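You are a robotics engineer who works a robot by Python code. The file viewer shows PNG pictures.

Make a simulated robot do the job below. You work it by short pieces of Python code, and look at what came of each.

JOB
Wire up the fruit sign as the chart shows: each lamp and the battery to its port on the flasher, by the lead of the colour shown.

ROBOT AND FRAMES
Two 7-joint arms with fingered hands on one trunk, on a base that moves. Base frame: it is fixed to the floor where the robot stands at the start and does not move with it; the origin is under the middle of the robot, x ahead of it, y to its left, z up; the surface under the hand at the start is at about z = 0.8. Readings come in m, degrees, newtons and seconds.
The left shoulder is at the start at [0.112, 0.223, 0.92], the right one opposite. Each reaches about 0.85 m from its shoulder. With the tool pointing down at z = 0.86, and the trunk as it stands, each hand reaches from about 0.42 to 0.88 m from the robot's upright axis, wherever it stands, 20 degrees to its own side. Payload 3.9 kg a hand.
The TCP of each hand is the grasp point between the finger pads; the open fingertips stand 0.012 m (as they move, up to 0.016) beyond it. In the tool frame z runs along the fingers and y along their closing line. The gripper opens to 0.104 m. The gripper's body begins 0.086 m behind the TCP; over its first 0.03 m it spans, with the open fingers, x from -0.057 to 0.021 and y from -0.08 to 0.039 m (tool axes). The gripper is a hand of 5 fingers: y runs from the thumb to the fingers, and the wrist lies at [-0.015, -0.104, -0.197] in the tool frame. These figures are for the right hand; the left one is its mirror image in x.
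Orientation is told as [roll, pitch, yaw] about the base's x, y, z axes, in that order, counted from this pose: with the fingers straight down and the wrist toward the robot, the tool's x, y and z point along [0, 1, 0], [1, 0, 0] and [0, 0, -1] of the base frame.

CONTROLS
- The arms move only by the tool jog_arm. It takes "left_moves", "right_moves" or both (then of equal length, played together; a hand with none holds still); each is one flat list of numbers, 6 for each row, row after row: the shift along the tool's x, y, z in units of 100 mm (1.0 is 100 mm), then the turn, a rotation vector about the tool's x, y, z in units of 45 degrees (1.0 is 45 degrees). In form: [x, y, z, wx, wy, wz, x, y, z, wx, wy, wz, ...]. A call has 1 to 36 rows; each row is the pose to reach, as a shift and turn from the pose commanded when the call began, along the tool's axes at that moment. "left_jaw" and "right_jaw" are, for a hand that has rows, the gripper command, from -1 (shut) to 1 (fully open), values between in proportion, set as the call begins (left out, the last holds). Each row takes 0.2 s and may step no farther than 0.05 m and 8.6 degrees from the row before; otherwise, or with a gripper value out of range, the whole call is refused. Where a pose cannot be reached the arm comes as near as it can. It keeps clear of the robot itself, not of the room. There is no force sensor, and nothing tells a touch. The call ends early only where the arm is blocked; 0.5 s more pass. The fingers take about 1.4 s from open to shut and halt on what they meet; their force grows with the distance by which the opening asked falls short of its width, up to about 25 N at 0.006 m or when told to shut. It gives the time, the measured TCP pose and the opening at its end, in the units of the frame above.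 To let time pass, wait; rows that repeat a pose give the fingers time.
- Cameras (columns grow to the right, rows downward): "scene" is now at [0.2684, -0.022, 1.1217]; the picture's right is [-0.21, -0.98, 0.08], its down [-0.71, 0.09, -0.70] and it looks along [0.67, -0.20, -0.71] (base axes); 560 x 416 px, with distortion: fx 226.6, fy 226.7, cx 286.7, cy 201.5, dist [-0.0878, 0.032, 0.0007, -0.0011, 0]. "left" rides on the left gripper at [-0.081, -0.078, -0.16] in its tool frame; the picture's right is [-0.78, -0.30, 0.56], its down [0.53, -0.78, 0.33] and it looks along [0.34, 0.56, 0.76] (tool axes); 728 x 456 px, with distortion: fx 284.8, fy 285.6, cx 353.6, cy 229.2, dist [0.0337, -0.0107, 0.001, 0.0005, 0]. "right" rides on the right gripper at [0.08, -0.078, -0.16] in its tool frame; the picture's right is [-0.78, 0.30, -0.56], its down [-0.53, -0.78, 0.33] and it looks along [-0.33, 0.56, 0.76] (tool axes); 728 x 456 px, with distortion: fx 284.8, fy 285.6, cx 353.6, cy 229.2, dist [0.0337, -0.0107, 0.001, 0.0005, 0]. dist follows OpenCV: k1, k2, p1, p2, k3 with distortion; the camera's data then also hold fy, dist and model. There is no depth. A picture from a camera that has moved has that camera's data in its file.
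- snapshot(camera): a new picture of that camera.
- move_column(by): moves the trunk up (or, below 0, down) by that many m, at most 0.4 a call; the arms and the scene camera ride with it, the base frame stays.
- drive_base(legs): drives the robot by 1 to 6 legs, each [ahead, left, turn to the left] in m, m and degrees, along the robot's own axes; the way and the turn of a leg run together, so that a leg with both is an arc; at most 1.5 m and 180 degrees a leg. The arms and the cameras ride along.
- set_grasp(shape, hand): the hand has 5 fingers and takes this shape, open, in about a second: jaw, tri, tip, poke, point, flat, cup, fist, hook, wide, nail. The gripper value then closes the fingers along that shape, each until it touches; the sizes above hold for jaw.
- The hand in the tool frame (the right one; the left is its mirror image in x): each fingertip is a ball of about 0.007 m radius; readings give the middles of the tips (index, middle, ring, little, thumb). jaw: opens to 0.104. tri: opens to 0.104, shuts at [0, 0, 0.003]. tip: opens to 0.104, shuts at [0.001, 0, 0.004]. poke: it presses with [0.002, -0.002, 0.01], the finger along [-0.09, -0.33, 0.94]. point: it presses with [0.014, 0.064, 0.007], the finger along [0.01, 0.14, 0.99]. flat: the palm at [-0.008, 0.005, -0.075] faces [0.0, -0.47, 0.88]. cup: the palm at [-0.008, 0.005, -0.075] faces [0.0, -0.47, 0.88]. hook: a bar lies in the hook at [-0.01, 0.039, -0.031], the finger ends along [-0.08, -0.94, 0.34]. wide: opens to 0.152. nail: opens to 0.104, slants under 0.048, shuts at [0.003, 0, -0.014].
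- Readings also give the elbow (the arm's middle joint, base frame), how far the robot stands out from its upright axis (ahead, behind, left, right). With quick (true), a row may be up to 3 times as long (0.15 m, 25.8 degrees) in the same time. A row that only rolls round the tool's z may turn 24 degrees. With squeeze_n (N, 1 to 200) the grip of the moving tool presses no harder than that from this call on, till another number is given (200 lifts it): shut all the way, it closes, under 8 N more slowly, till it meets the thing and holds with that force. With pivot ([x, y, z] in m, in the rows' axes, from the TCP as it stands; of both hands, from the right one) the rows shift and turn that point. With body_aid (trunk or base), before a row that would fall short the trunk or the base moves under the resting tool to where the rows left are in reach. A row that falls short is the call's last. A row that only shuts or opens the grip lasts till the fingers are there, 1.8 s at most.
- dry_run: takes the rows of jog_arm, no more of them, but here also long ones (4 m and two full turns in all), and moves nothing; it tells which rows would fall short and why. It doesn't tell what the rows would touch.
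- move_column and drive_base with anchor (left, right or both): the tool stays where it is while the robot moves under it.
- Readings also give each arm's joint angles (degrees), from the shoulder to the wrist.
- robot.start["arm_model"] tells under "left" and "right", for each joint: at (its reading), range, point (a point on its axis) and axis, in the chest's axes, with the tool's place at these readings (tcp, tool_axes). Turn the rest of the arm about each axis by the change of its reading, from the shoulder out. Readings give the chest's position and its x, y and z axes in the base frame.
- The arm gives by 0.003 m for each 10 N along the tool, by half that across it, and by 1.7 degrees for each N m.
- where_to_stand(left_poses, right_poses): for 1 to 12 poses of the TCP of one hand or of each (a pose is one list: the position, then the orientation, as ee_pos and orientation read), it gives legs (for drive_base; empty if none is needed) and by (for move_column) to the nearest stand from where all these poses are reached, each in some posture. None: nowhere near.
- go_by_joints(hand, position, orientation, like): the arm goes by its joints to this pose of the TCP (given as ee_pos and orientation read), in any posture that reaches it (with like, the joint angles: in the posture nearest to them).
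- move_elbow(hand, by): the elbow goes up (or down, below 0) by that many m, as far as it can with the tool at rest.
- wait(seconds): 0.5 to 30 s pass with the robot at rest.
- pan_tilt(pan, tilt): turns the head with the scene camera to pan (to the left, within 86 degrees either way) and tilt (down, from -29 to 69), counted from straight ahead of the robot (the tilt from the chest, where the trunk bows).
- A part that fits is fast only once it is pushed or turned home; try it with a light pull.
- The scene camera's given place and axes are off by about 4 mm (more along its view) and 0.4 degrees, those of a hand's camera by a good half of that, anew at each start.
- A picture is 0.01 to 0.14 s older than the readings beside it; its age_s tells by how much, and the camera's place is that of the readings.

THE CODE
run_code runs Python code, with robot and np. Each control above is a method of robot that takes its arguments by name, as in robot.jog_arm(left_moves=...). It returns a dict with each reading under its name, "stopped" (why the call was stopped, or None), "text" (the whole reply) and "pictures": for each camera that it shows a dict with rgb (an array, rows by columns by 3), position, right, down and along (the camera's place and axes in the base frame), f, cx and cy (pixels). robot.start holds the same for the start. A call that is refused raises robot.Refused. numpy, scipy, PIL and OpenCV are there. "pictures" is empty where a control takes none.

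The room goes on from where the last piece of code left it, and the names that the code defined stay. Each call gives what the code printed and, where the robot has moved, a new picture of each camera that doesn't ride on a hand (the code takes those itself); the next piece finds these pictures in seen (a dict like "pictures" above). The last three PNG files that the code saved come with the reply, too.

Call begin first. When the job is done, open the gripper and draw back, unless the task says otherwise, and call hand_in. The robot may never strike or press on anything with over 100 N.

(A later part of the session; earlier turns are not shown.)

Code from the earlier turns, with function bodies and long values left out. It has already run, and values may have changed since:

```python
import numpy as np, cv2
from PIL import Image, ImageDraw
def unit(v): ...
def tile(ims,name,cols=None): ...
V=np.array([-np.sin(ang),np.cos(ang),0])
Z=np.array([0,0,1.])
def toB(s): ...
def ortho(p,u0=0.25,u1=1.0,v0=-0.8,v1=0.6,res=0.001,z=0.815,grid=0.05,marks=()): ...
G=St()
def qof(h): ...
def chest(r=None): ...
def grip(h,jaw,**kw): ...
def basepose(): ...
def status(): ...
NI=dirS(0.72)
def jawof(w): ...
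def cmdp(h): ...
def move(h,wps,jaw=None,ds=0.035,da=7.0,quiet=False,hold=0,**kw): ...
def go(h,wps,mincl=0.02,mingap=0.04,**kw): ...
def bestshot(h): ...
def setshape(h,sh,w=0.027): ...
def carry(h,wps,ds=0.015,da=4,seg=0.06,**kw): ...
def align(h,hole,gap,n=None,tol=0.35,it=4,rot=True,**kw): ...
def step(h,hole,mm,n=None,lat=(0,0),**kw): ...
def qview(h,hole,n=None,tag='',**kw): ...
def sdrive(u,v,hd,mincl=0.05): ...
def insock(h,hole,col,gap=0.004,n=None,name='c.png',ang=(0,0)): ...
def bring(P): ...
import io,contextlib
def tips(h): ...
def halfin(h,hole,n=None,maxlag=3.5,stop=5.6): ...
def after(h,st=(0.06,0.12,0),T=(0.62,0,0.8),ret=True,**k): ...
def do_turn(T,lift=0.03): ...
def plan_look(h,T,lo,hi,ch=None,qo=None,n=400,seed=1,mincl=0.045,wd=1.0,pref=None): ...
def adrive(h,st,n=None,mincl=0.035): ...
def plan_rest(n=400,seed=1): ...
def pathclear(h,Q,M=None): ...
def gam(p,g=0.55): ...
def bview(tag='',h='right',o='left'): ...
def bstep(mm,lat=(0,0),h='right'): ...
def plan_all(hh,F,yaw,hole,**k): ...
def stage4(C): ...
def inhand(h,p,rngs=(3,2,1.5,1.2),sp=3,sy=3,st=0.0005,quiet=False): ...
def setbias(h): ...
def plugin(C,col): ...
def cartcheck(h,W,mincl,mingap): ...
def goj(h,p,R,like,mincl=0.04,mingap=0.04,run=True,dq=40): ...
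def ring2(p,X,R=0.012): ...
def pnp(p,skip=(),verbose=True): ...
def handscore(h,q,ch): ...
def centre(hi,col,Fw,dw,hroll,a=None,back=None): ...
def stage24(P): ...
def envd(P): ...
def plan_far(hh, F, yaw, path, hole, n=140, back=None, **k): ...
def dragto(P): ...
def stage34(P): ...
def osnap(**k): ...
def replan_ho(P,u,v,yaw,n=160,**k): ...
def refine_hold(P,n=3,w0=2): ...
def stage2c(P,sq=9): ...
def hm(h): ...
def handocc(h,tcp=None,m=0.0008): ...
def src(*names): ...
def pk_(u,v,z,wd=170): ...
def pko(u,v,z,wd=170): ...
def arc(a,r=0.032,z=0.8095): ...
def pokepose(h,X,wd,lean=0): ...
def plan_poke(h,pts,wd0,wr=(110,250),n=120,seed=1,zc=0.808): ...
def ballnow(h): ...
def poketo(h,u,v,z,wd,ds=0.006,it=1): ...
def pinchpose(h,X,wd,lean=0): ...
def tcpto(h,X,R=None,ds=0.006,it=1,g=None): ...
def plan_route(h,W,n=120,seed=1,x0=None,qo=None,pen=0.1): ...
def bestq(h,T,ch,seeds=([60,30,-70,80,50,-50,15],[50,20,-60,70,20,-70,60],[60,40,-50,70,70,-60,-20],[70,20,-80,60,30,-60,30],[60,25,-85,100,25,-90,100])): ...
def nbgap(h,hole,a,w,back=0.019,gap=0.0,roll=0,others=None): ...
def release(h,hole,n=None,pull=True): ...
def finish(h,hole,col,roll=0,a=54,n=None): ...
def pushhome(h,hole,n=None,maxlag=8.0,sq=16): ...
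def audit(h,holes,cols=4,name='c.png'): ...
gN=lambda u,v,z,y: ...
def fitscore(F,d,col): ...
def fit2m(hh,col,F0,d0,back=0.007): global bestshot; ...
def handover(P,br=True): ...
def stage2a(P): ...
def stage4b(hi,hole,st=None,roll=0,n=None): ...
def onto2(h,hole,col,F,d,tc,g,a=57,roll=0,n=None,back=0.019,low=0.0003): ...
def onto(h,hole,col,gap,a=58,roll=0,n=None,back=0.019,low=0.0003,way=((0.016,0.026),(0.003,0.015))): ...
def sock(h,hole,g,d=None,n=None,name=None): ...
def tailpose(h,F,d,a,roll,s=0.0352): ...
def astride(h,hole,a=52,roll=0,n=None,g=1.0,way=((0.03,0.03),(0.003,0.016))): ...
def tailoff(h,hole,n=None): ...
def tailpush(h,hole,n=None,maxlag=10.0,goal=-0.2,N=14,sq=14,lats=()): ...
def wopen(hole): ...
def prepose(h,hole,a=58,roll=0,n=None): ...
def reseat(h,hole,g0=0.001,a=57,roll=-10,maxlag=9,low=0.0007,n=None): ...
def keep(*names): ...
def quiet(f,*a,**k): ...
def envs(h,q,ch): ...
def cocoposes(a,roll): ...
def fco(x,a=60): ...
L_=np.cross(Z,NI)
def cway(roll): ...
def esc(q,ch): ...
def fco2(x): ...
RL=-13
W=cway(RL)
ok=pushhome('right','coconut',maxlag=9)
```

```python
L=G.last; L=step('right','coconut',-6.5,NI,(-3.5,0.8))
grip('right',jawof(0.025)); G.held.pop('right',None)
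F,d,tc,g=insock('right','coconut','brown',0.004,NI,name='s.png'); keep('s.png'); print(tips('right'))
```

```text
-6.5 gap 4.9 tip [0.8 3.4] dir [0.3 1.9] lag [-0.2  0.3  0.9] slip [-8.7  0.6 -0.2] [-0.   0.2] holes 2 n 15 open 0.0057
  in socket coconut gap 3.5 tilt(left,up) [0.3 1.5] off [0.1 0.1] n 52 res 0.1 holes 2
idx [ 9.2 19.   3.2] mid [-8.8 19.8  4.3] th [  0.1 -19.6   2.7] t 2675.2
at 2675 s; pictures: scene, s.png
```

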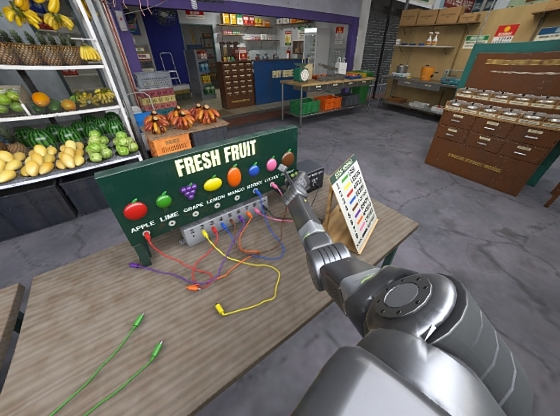

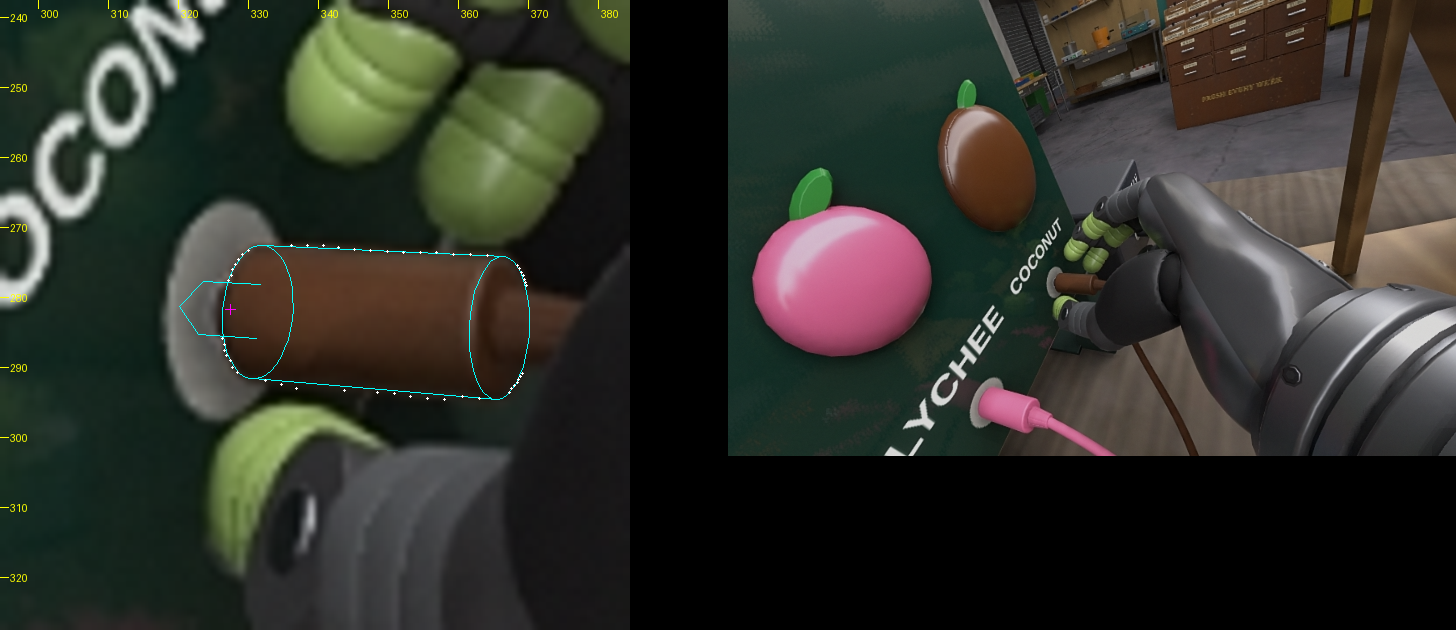

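```python
onto('right','coconut','brown',0.0035,a=59,roll=-12,low=0.0008,way=())
print(envs('right',qof('right'),chest()))
ok=pushhome('right','coconut',maxlag=9); print(ok,tips('right')); keep('c.png')
```

```text
in socket coconut gap 3.5 tilt(left,up) [0.4 1.5] off [0.1 0.1] n 53 res 0.11 holes 2
  closed idx [7.6 9.9 4.3] mid [-7.7  9.2  4.5] th [ -0.1 -13.    2.6] t 2679.2
  in socket coconut gap 3.3 tilt(left,up) [-0.4  1.6] off [ 0.1 -0. ] n 31 res 0.09 holes 2
  a 58 open 0.0074
   start gap 3.6 tip [0.6 0.6] dir [0.6 2.4] lag [-0.5 -1.9 -1.5] slip [-0.2 -0.  -0.1] [ 0.9 -0.8] holes 2 n 38 open 0.0074
{'sign': (0.042, 'palm'), 'easel': (0.059, 'fore')}
   +1.5 gap 3.8 tip [0.9 1.1] dir [2.6 1.1] lag [-1.6 -2.2 -1. ] slip [-0.9  0.4 -0.4] [ 0.1 -2.9] holes 2 n 39 open 0.0056
   +1.5 gap 3.5 tip [0.7 0.9] dir [ 2.6 -0.1] lag [-2.4 -2.6 -0.7] slip [-1.3  0.5 -0.4] [-1.1 -3.2] holes 2 n 40 open 0.0062
   +1.5 gap 3.6 tip [0.8 1.2] dir [ 2.9 -0. ] lag [-3.6 -3.  -0.4] slip [-1.6  0.4 -0.3] [-0.9 -3.6] holes 2 n 39 open 0.0063
   +1.5 gap 2.5 tip [0.8 0.9] dir [ 2.6 -0.7] lag [-4.  -3.3 -0.2] slip [-1.6  0.3 -0.2] [-1.6 -3.5] holes 2 n 37 open 0.0062
   +1.5 gap 1.8 tip [1.  1.2] dir [ 2.4 -1. ] lag [-4.8 -3.3  0.2] slip [-1.6  0.3 -0.2] [-1.9 -3.3] holes 2 n 39 open 0.0062
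   +1.5 gap 0.3 tip [0.8 0.7] dir [ 2.5 -0.3] lag [-4.7 -3.9 -0.5] slip [-1.8  0.2 -0.2] [-1.2 -3.2] holes 2 n 38 open 0.0062
   +1.5 gap 0.3 tip [0.8 0.6] dir [ 2.4 -0.4] lag [-6.1 -4.2 -0.5] slip [-1.8  0.3 -0.2] [-1.3 -3.2] holes 2 n 38 open 0.0062
  home
True idx [8.2 9.  2.8] mid [-9.   8.5  2.6] th [ -0.2 -12.1   3. ] t 2684.9
at 2685 s; pictures: scene, c.png
```

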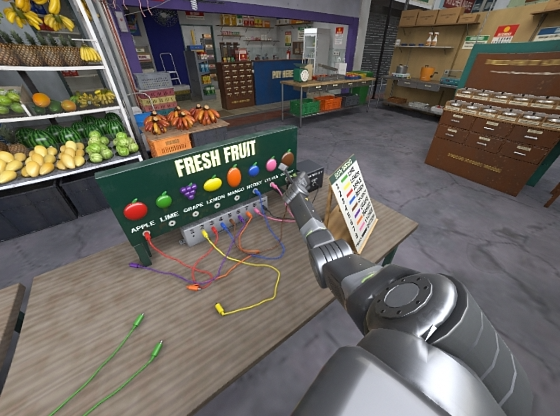

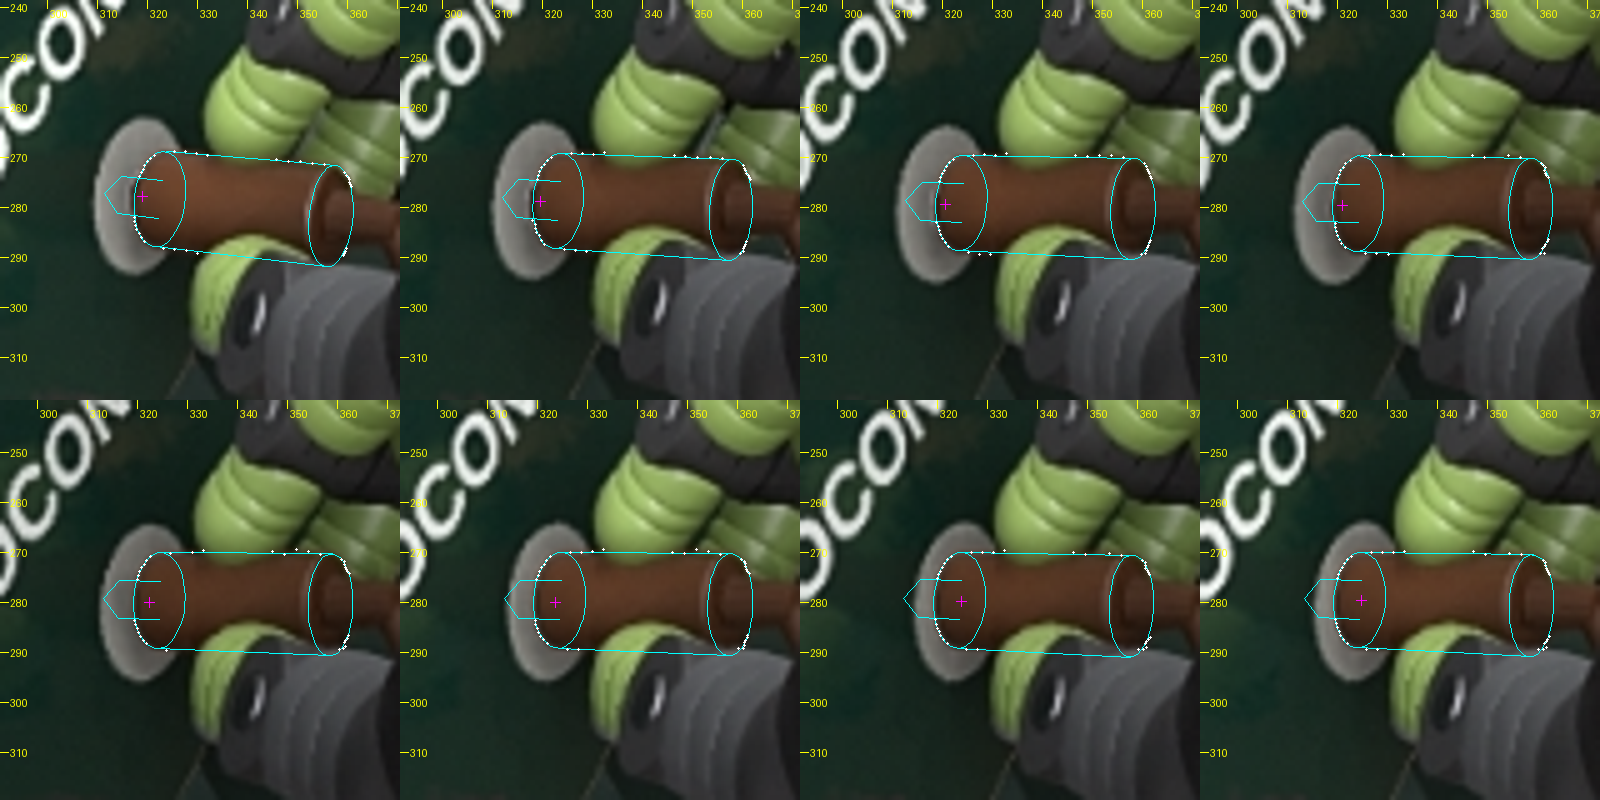

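```python
h='right'; hole='coconut'; n=NI; L=G.last
L=step(h,hole,-(G.l0-L['lag'][0])-0.3,n,(-2.0,0)); g=L['gap']; L=step(h,hole,-1.8,n); print('light pull: %.1f -> %.1f'%(g,L['gap']))
assert L['gap']<g+1.0
step(h,hole,2.2,n); grip(h,jawof(0.025)); G.filled.add(hole); G.held.pop(h); pc,Rc=cmdp(h)
u_=unit(np.cross(n,Rc[:,1])); u_*=np.sign(u_[2])
go(h,[(pc-n*0.002+u_*0.008,Rc),(pc-n*0.014+u_*0.026,Rc),(pc-n*0.035+u_*0.04+L_*0.01,Rc)],ds=0.008,quiet=True,mincl=0.03)
print(envs(h,qof(h),chest()))
audit(h,['lychee','coconut','batt'],name='o.png'); keep('o.png')
```

```text
-5.9 gap 0.1 tip [0.4 0.4] dir [ 1.  -0.9] lag [-0.8 -1.8 -0.6] slip [-1.   0.4 -0.2] [-2.2 -1.8] holes 2 n 39 open 0.0059
   -1.8 gap 0.1 tip [0.4 0.3] dir [ 1.1 -0.6] lag [ 0.6 -1.8 -0.8] slip [-0.6  0.5 -0.2] [-2.1 -1.7] holes 2 n 37 open 0.0059
light pull: 0.1 -> 0.1
   +2.2 gap 0.2 tip [0.5 0.5] dir [ 1.5 -0.4] lag [-1.4 -1.9 -0.7] slip [-0.9  0.4 -0.2] [-1.7 -2.1] holes 2 n 37 open 0.0058
{'sign': (0.065, 'palm'), 'easel': (0.051, 'wrist')}
  in socket lychee gap 0.4 tilt(left,up) [1.3 1.5] off [0.2 0.2] n 56 res 0.19 holes 2
  in socket coconut gap -0.1 tilt(left,up) [ 1.3 -1.7] off [-0.   0.1] n 46 res 0.07 holes 2
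  in socket batt gap 1.0 tilt(left,up) [-0.5  1. ] off [ 0. -0.] n 8 res 0.04 holes 2
at 2693 s; pictures: scene, o.png
```

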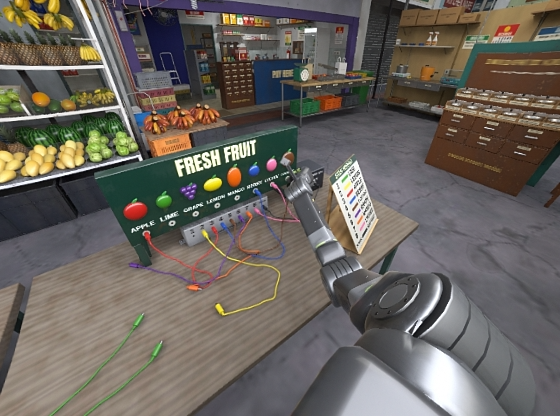

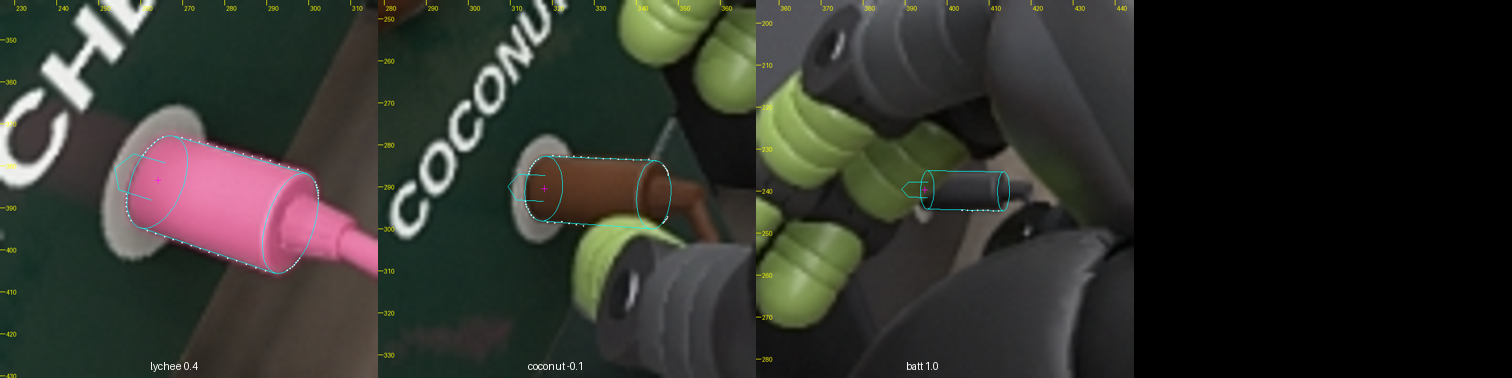

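```python
pc,Rc=cmdp(h)
go(h,[(pc+L_*0.04+Z*0.025-n*0.005,Rc),(pc+L_*0.10+Z*0.025-n*0.04,Rc)],ds=0.015,quiet=True,mincl=0.04)
audit(h,['p8','p9','berry','lychee','coconut','batt'],name='d.png')
pc,Rc=cmdp(h); go(h,[(pc+L_*0.09+Z*0.02-n*0.04,Rc)],ds=0.02,quiet=True,mincl=0.04)
after('right',st=(0.08,0.16,0),T=(0.62,0.12,0.8),ret=False,u0=0.36,u1=0.92,v0=-0.42,v1=0.60,res=0.00075); keep('o.png','d.png'); status()
```

```text
in socket p8 gap 0.8 tilt(left,up) [ 0.8 -1. ] off [-0.   0.1] n 56 res 0.13 holes 3
  in socket p9 gap -0.3 tilt(left,up) [0.9 1.3] off [-0.   0.1] n 56 res 0.09 holes 3
  in socket berry gap -0.1 tilt(left,up) [0.1 1.5] off [0.2 0.1] n 56 res 0.1 holes 3
  in socket lychee gap -4.4 tilt(left,up) [-0.8 -1.6] off [-0.   0.1] n 49 res 0.17 holes 3
  in socket coconut gap 0.0 tilt(left,up) [ 1.3 -3.8] off [-0.1  0.1] n 20 res 0.04 holes 3
  in socket batt gap 1.0 tilt(left,up) [0. 0.] off [0. 0.] n 0 res nan holes 3
  reach right [ 46.  61.  -3. 131.  68. -94.  87.] ((0.0834, 'easel'), 0.458, 12) elbow off 0.022
    at [0.538 0.048 1.195] [ 46.  61.  -3. 132.  68. -94.  88.] t 2702.2
  sweep (0.185, 'right elbow-easel')
base [0.082 0.158 0.3  ] t 2704.7
base [0.082 0.158 0.3  ] chest z 1.2066 gap 0.476
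  left [0.4998 0.4346 1.1967] [ 95.  85. -65. 131.  77. -68.  95.] (0.291, 'palm-table') open 0.0275
  right [ 0.5015 -0.1128  1.1951] [ 45.  61.  -2. 131.  68. -94.  88.] (0.183, 'palm-easel') open 0.0255
at 2706 s; pictures: scene, d.png, o.png
```

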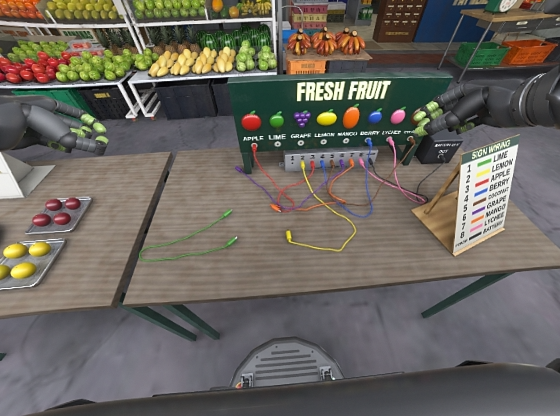

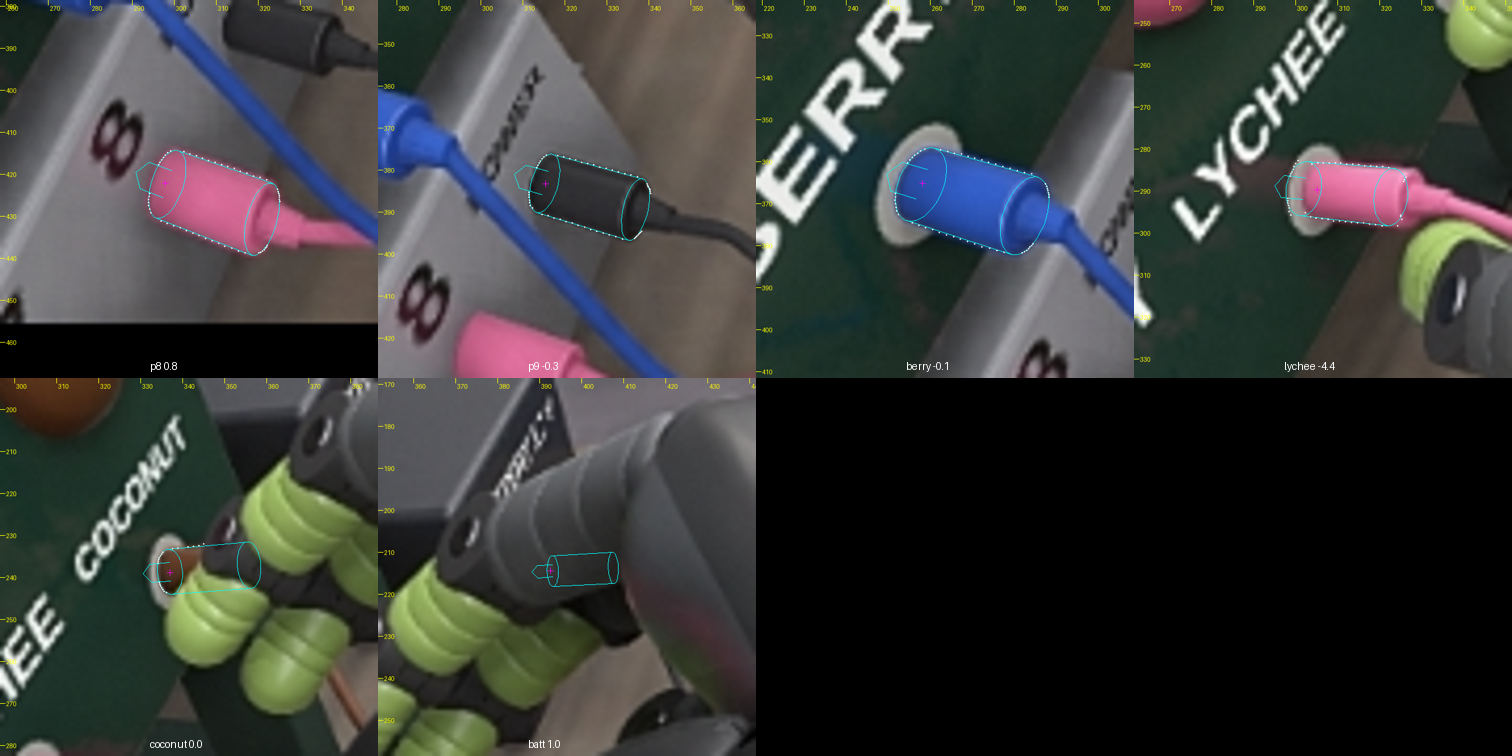

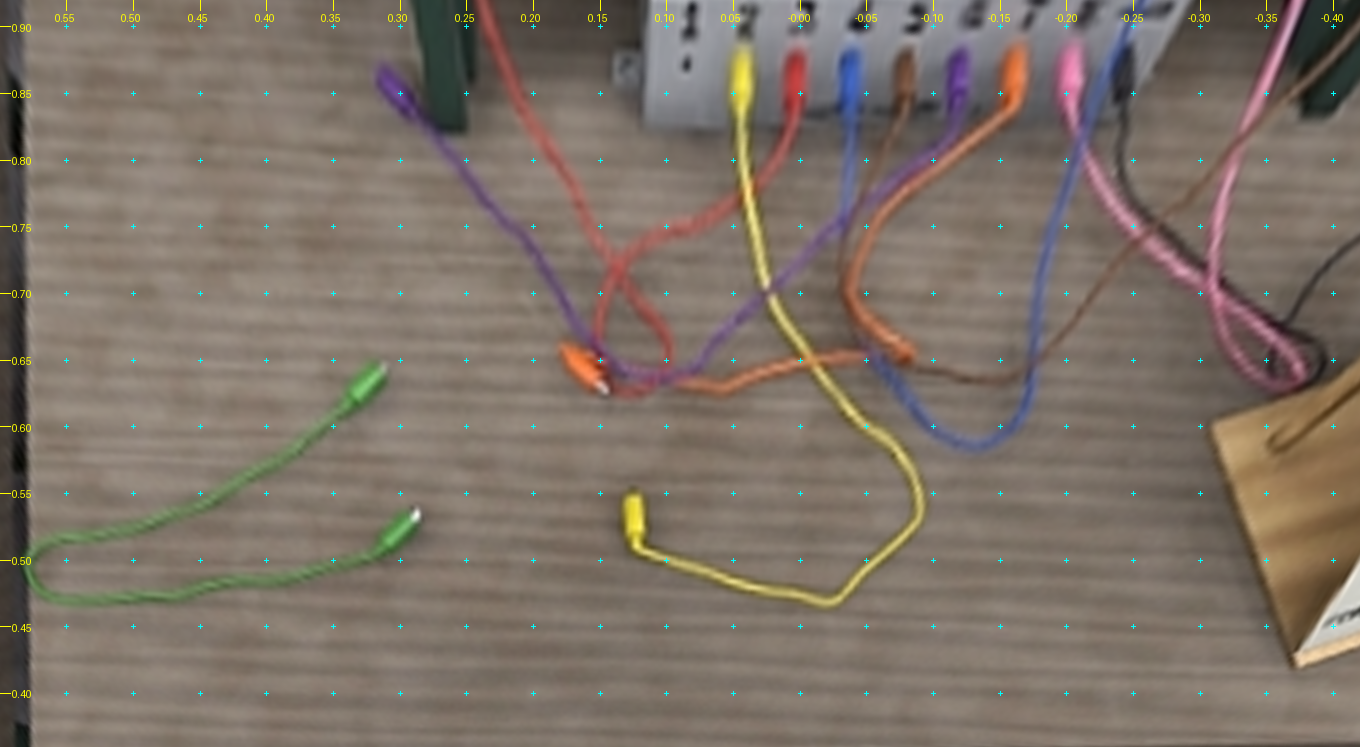

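```python
for n in ['pokepose','poketo','plan_poke','plan_route','setshape','topark','retreat','fit_table','coarse']:
    src(n)
```

```text
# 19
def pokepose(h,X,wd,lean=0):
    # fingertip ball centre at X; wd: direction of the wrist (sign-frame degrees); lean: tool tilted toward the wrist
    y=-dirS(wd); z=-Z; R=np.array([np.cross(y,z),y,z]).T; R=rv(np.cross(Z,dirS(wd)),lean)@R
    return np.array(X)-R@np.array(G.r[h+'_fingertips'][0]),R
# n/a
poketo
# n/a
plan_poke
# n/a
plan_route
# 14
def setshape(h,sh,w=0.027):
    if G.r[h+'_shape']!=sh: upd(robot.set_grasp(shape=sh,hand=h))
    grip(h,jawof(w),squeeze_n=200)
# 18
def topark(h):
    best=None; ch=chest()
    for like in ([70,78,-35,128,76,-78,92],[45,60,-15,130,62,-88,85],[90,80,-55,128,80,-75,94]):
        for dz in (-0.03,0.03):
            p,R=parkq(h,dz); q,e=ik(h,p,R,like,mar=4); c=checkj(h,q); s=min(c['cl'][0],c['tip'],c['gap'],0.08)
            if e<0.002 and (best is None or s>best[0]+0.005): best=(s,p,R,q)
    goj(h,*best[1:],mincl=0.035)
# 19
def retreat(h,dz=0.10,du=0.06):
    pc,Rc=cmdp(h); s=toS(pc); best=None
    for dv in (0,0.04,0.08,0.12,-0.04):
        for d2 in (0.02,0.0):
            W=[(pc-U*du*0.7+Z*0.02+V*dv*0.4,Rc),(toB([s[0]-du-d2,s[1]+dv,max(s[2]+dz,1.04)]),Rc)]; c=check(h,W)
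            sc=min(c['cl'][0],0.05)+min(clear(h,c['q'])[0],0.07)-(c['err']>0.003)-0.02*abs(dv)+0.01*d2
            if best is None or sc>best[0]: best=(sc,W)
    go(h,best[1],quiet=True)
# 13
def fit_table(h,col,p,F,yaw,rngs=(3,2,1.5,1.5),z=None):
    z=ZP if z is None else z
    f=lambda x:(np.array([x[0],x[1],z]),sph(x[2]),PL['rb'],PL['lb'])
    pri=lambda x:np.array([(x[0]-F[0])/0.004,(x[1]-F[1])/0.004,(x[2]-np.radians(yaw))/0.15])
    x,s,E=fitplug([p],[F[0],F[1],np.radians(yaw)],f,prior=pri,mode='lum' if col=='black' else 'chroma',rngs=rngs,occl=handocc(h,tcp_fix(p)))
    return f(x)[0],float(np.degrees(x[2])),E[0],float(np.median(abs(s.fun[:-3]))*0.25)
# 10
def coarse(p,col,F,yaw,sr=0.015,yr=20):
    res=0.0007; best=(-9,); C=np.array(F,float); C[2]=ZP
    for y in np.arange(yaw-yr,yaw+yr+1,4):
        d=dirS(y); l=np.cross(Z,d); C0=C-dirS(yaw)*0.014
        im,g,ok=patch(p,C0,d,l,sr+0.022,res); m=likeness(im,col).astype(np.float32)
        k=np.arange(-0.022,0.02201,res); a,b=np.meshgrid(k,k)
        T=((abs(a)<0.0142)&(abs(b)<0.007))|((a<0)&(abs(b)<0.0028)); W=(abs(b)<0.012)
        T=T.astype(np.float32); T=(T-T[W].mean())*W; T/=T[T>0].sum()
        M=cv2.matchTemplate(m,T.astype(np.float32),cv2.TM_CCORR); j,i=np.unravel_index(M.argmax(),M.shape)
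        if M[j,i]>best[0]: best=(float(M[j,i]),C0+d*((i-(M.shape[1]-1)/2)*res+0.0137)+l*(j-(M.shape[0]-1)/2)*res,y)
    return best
at 2706 s; pictures: none, as the robot has not moved
```

```python
setshape('left','poke'); grip('left',-1); print(tips('left'))
K=plan_poke('left',[(0.61,0.135),(0.615,0.2),(0.645,0.225),(0.545,0.10),(0.52,0.16)],160)
b=basepose()
if np.hypot(b[0]-K['st'][0],b[1]-K['st'][1])>0.02 or abs(b[2]-K['st'][2])>3: sdrive(*K['st'])
goj('left',*pokepose('left',toB([0.585,0.175,0.90]),K['wd']),K['q'])
p=bestshot('left'); ortho(p,u0=0.46,u1=0.76,v0=-0.05,v1=0.35,res=0.0003,z=0.807,grid=0.02).save('o.png'); keep('o.png')
```

```text
idx [-2.5  0.9  2.6] mid [  8.9  -3.6 -46.9] th [ -5.5  -2.6 -41.4] t 2714.1
left score 0.9 stand [0.08 0.16 0.3 ] wd 160 [ 56.  15. -74.  84.  27. -65.  49.]
    [ 56.  25. -72.  89.  31. -62.  46.] 2.63 (0.158, 'palm-sign') [0.35 0.5  1.02]
    [ 58.  25. -72.  83.  35. -57.  40.] 2.13 (0.128, 'palm-sign') [0.36 0.51 1.03]
    [ 53.  13. -77.  94.  20. -73.  58.] 2.41 (0.228, 'palm-sign') [0.36 0.44 1.  ]
    [ 50.  24. -76. 106.  20. -73.  58.] 2.55 (0.253, 'palm-sign') [0.33 0.5  1.  ]
  reach left [ 75.  26. -88.  99.  43. -66.  61.] ((0.0918, 'table'), 0.213, 15) elbow off 0.072
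    at [0.589 0.177 0.903] [ 74.  26. -88.  99.  43. -66.  60.] t 2720.0
at 2720 s; pictures: scene, o.png
```

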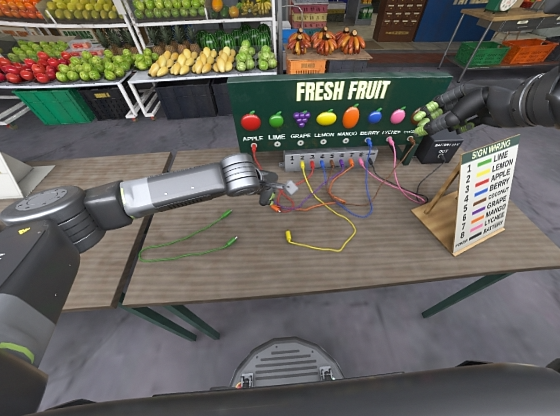

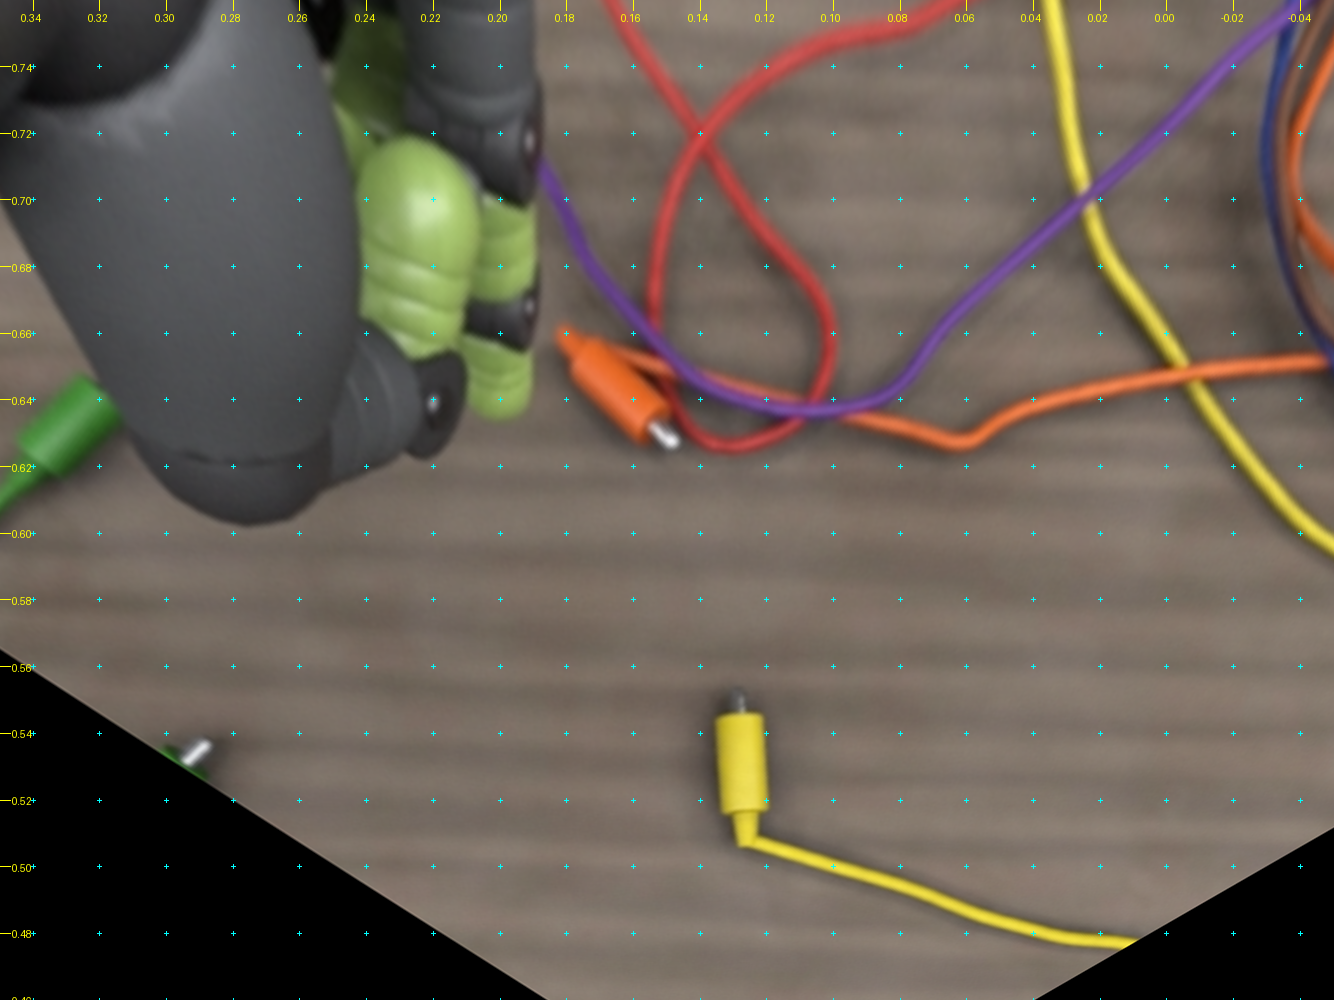

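```python
h='left'; wd=K['wd']
go(h,[pokepose(h,toB([0.627,0.130,0.85]),wd),pokepose(h,toB([0.627,0.130,0.822]),wd)],ds=0.015,quiet=True)
ims=[]
def pv(p,c=(0.64,0.17),w=0.07): ims.append(ortho(p,u0=c[0]-w,u1=c[0]+w,v0=c[1]-w,v1=c[1]+w,res=0.0003,z=0.807,grid=0.02))
pv(poketo(h,0.628,0.130,0.8125,wd))
for u,v,z in ((0.632,0.140,0.812),(0.627,0.150,0.8105),(0.621,0.162,0.8095),(0.619,0.175,0.8095)):
    pv(poketo(h,u,v,z,wd,ds=0.004))
tile(ims,'o.png',cols=3); keep('o.png')
```

```text
ball [0.6276 0.1302 0.8134] t 2723.4
  ball [0.6323 0.1396 0.8125] t 2724.6
  ball [0.6261 0.1506 0.8102] t 2726.0
  ball [0.6231 0.1627 0.8095] t 2727.5
  ball [0.6182 0.1731 0.8103] t 2728.8
at 2729 s; pictures: scene, o.png
```

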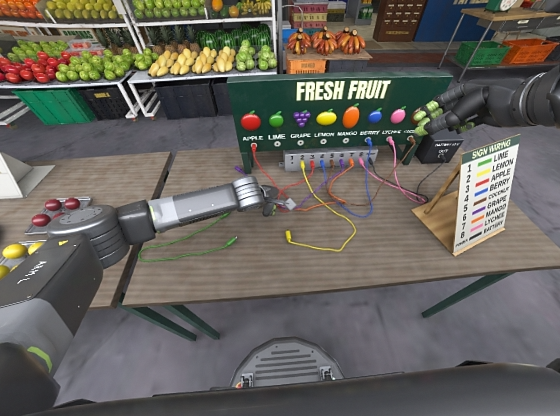

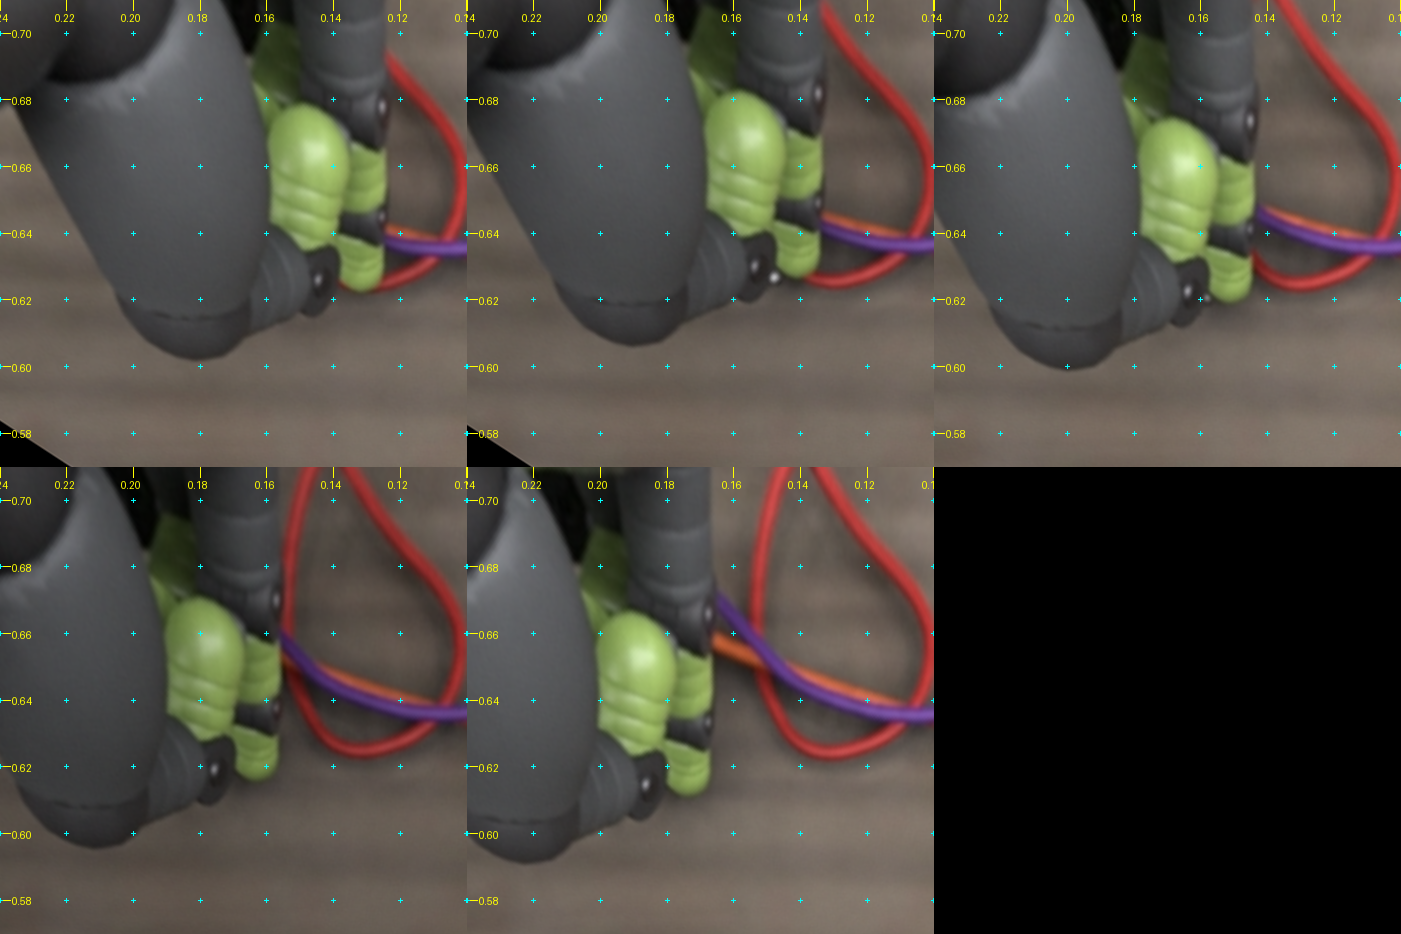

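```python
def lookat(h,u,v,wd,z=0.87,c=None,w=0.08,back=None):
    pc,Rc=cmdp(h); W=[]
    if back is not None: pc=pc+back; W.append((pc,Rc))
    W+= [(pc+Z*0.03,Rc),pokepose(h,toB([u,v,z]),wd)]
    go(h,W,ds=0.02,quiet=True); p=bestshot(h); c=c or (u,v-0.06)
    ortho(p,u0=c[0]-w,u1=c[0]+w,v0=c[1]-w*1.4,v1=c[1]+w*1.4,res=0.00025,z=0.807,grid=0.02).save('o.png'); keep('o.png'); return p
p=lookat(h,0.62,0.25,wd,c=(0.64,0.18),back=-V*0.003)
```

```text
at 2731 s; pictures: scene, o.png
```

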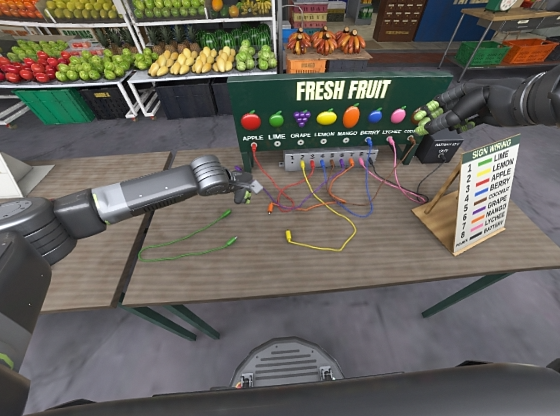

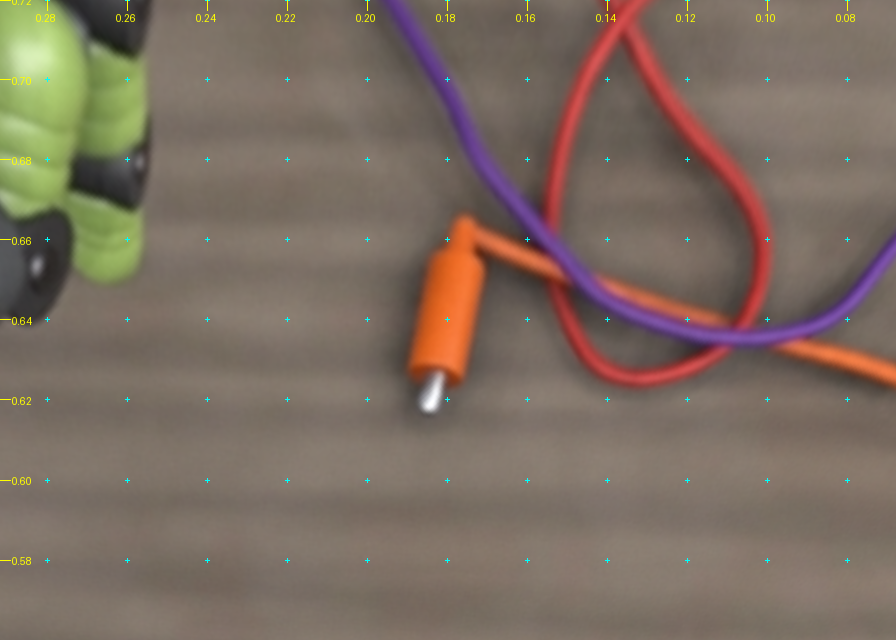

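```python
def arcpush(h,T,a0,a1,wd,r=0.033,z=0.8095,drift=(0,0)):
    A=np.radians(np.linspace(a0,a1,max(3,int(abs(a1-a0)/14)+1))); pt=[(T[0]+r*np.cos(a)+drift[0]*k/(len(A)-1),T[1]+r*np.sin(a)+drift[1]*k/(len(A)-1)) for k,a in enumerate(A)]
    go(h,[pokepose(h,toB([*pt[0],0.86]),wd),pokepose(h,toB([*pt[0],0.826]),wd)],ds=0.02,quiet=True)
    poketo(h,*pt[0],0.822,wd); poketo(h,*pt[0],z,wd,ds=0.004)
    with contextlib.redirect_stdout(io.StringIO()):
        for x in pt[1:-1]: poketo(h,*x,z,wd,ds=0.004)
    poketo(h,*pt[-1],z,wd,ds=0.004)
    return toB([*pt[-2],0])-toB([*pt[-1],0])
bk=arcpush(h,(0.665,0.176),205,122,wd,drift=(0.003,-0.002))
pc,Rc=cmdp(h); move(h,[(pc+unit(bk)*0.003,Rc),(pc+unit(bk)*0.003+Z*0.04,Rc)],ds=0.015,quiet=True)
bk=arcpush(h,(0.506,0.126),-35,58,wd,drift=(-0.003,-0.002))
p=lookat(h,0.58,0.27,wd,z=0.90,c=(0.60,0.17),w=0.13,back=unit(bk)*0.003)
```

```text
ball [0.6349 0.1629 0.8218] t 2734.2
  ball [0.6345 0.1616 0.8103] t 2735.8
  ball [0.6505 0.2026 0.8091] t 2741.7
  ball [0.5336 0.107  0.8228] t 2746.8
  ball [0.534  0.1064 0.8086] t 2748.4
  ball [0.5211 0.1519 0.8091] t 2756.2
at 2760 s; pictures: scene, o.png
```

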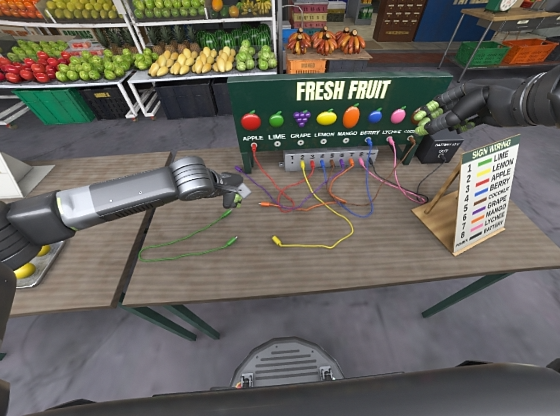

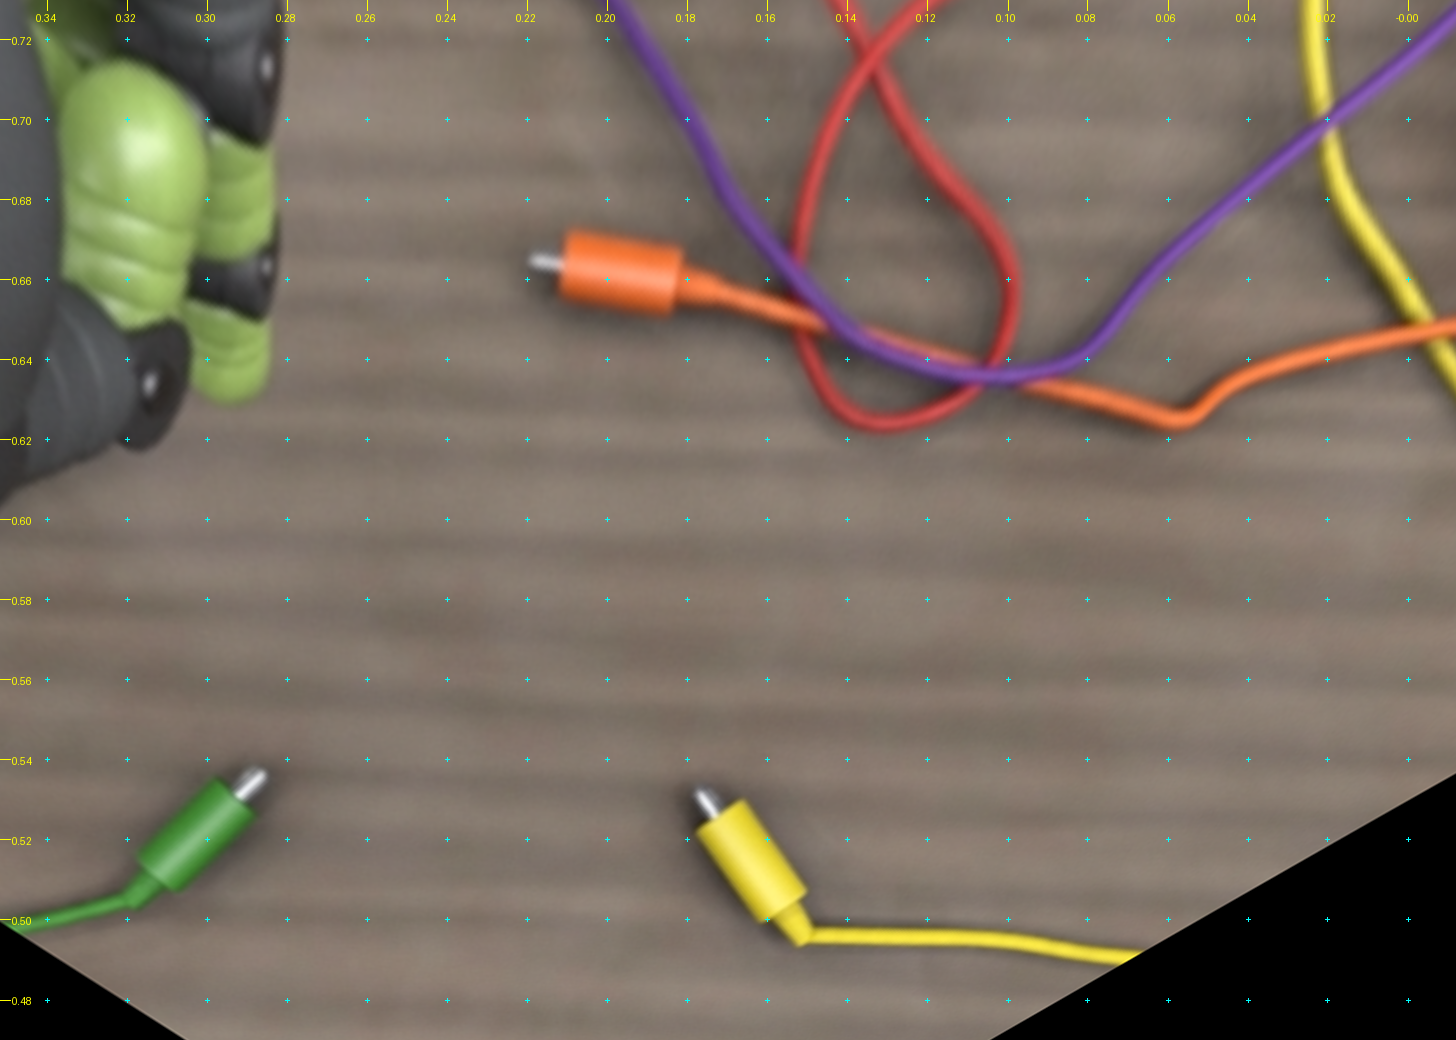

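```python
bk=arcpush(h,(0.495,0.151),2,58,wd,r=0.039,drift=(-0.008,0.004))
p=lookat(h,0.56,0.29,wd,z=0.90,c=(0.58,0.19),w=0.13,back=unit(bk)*0.003)
```

```text
ball [0.5348 0.1507 0.8222] t 2763.7
  ball [0.5348 0.1542 0.8104] t 2764.9
  ball [0.5083 0.187  0.8088] t 2770.6
at 2773 s; pictures: scene, o.png
```

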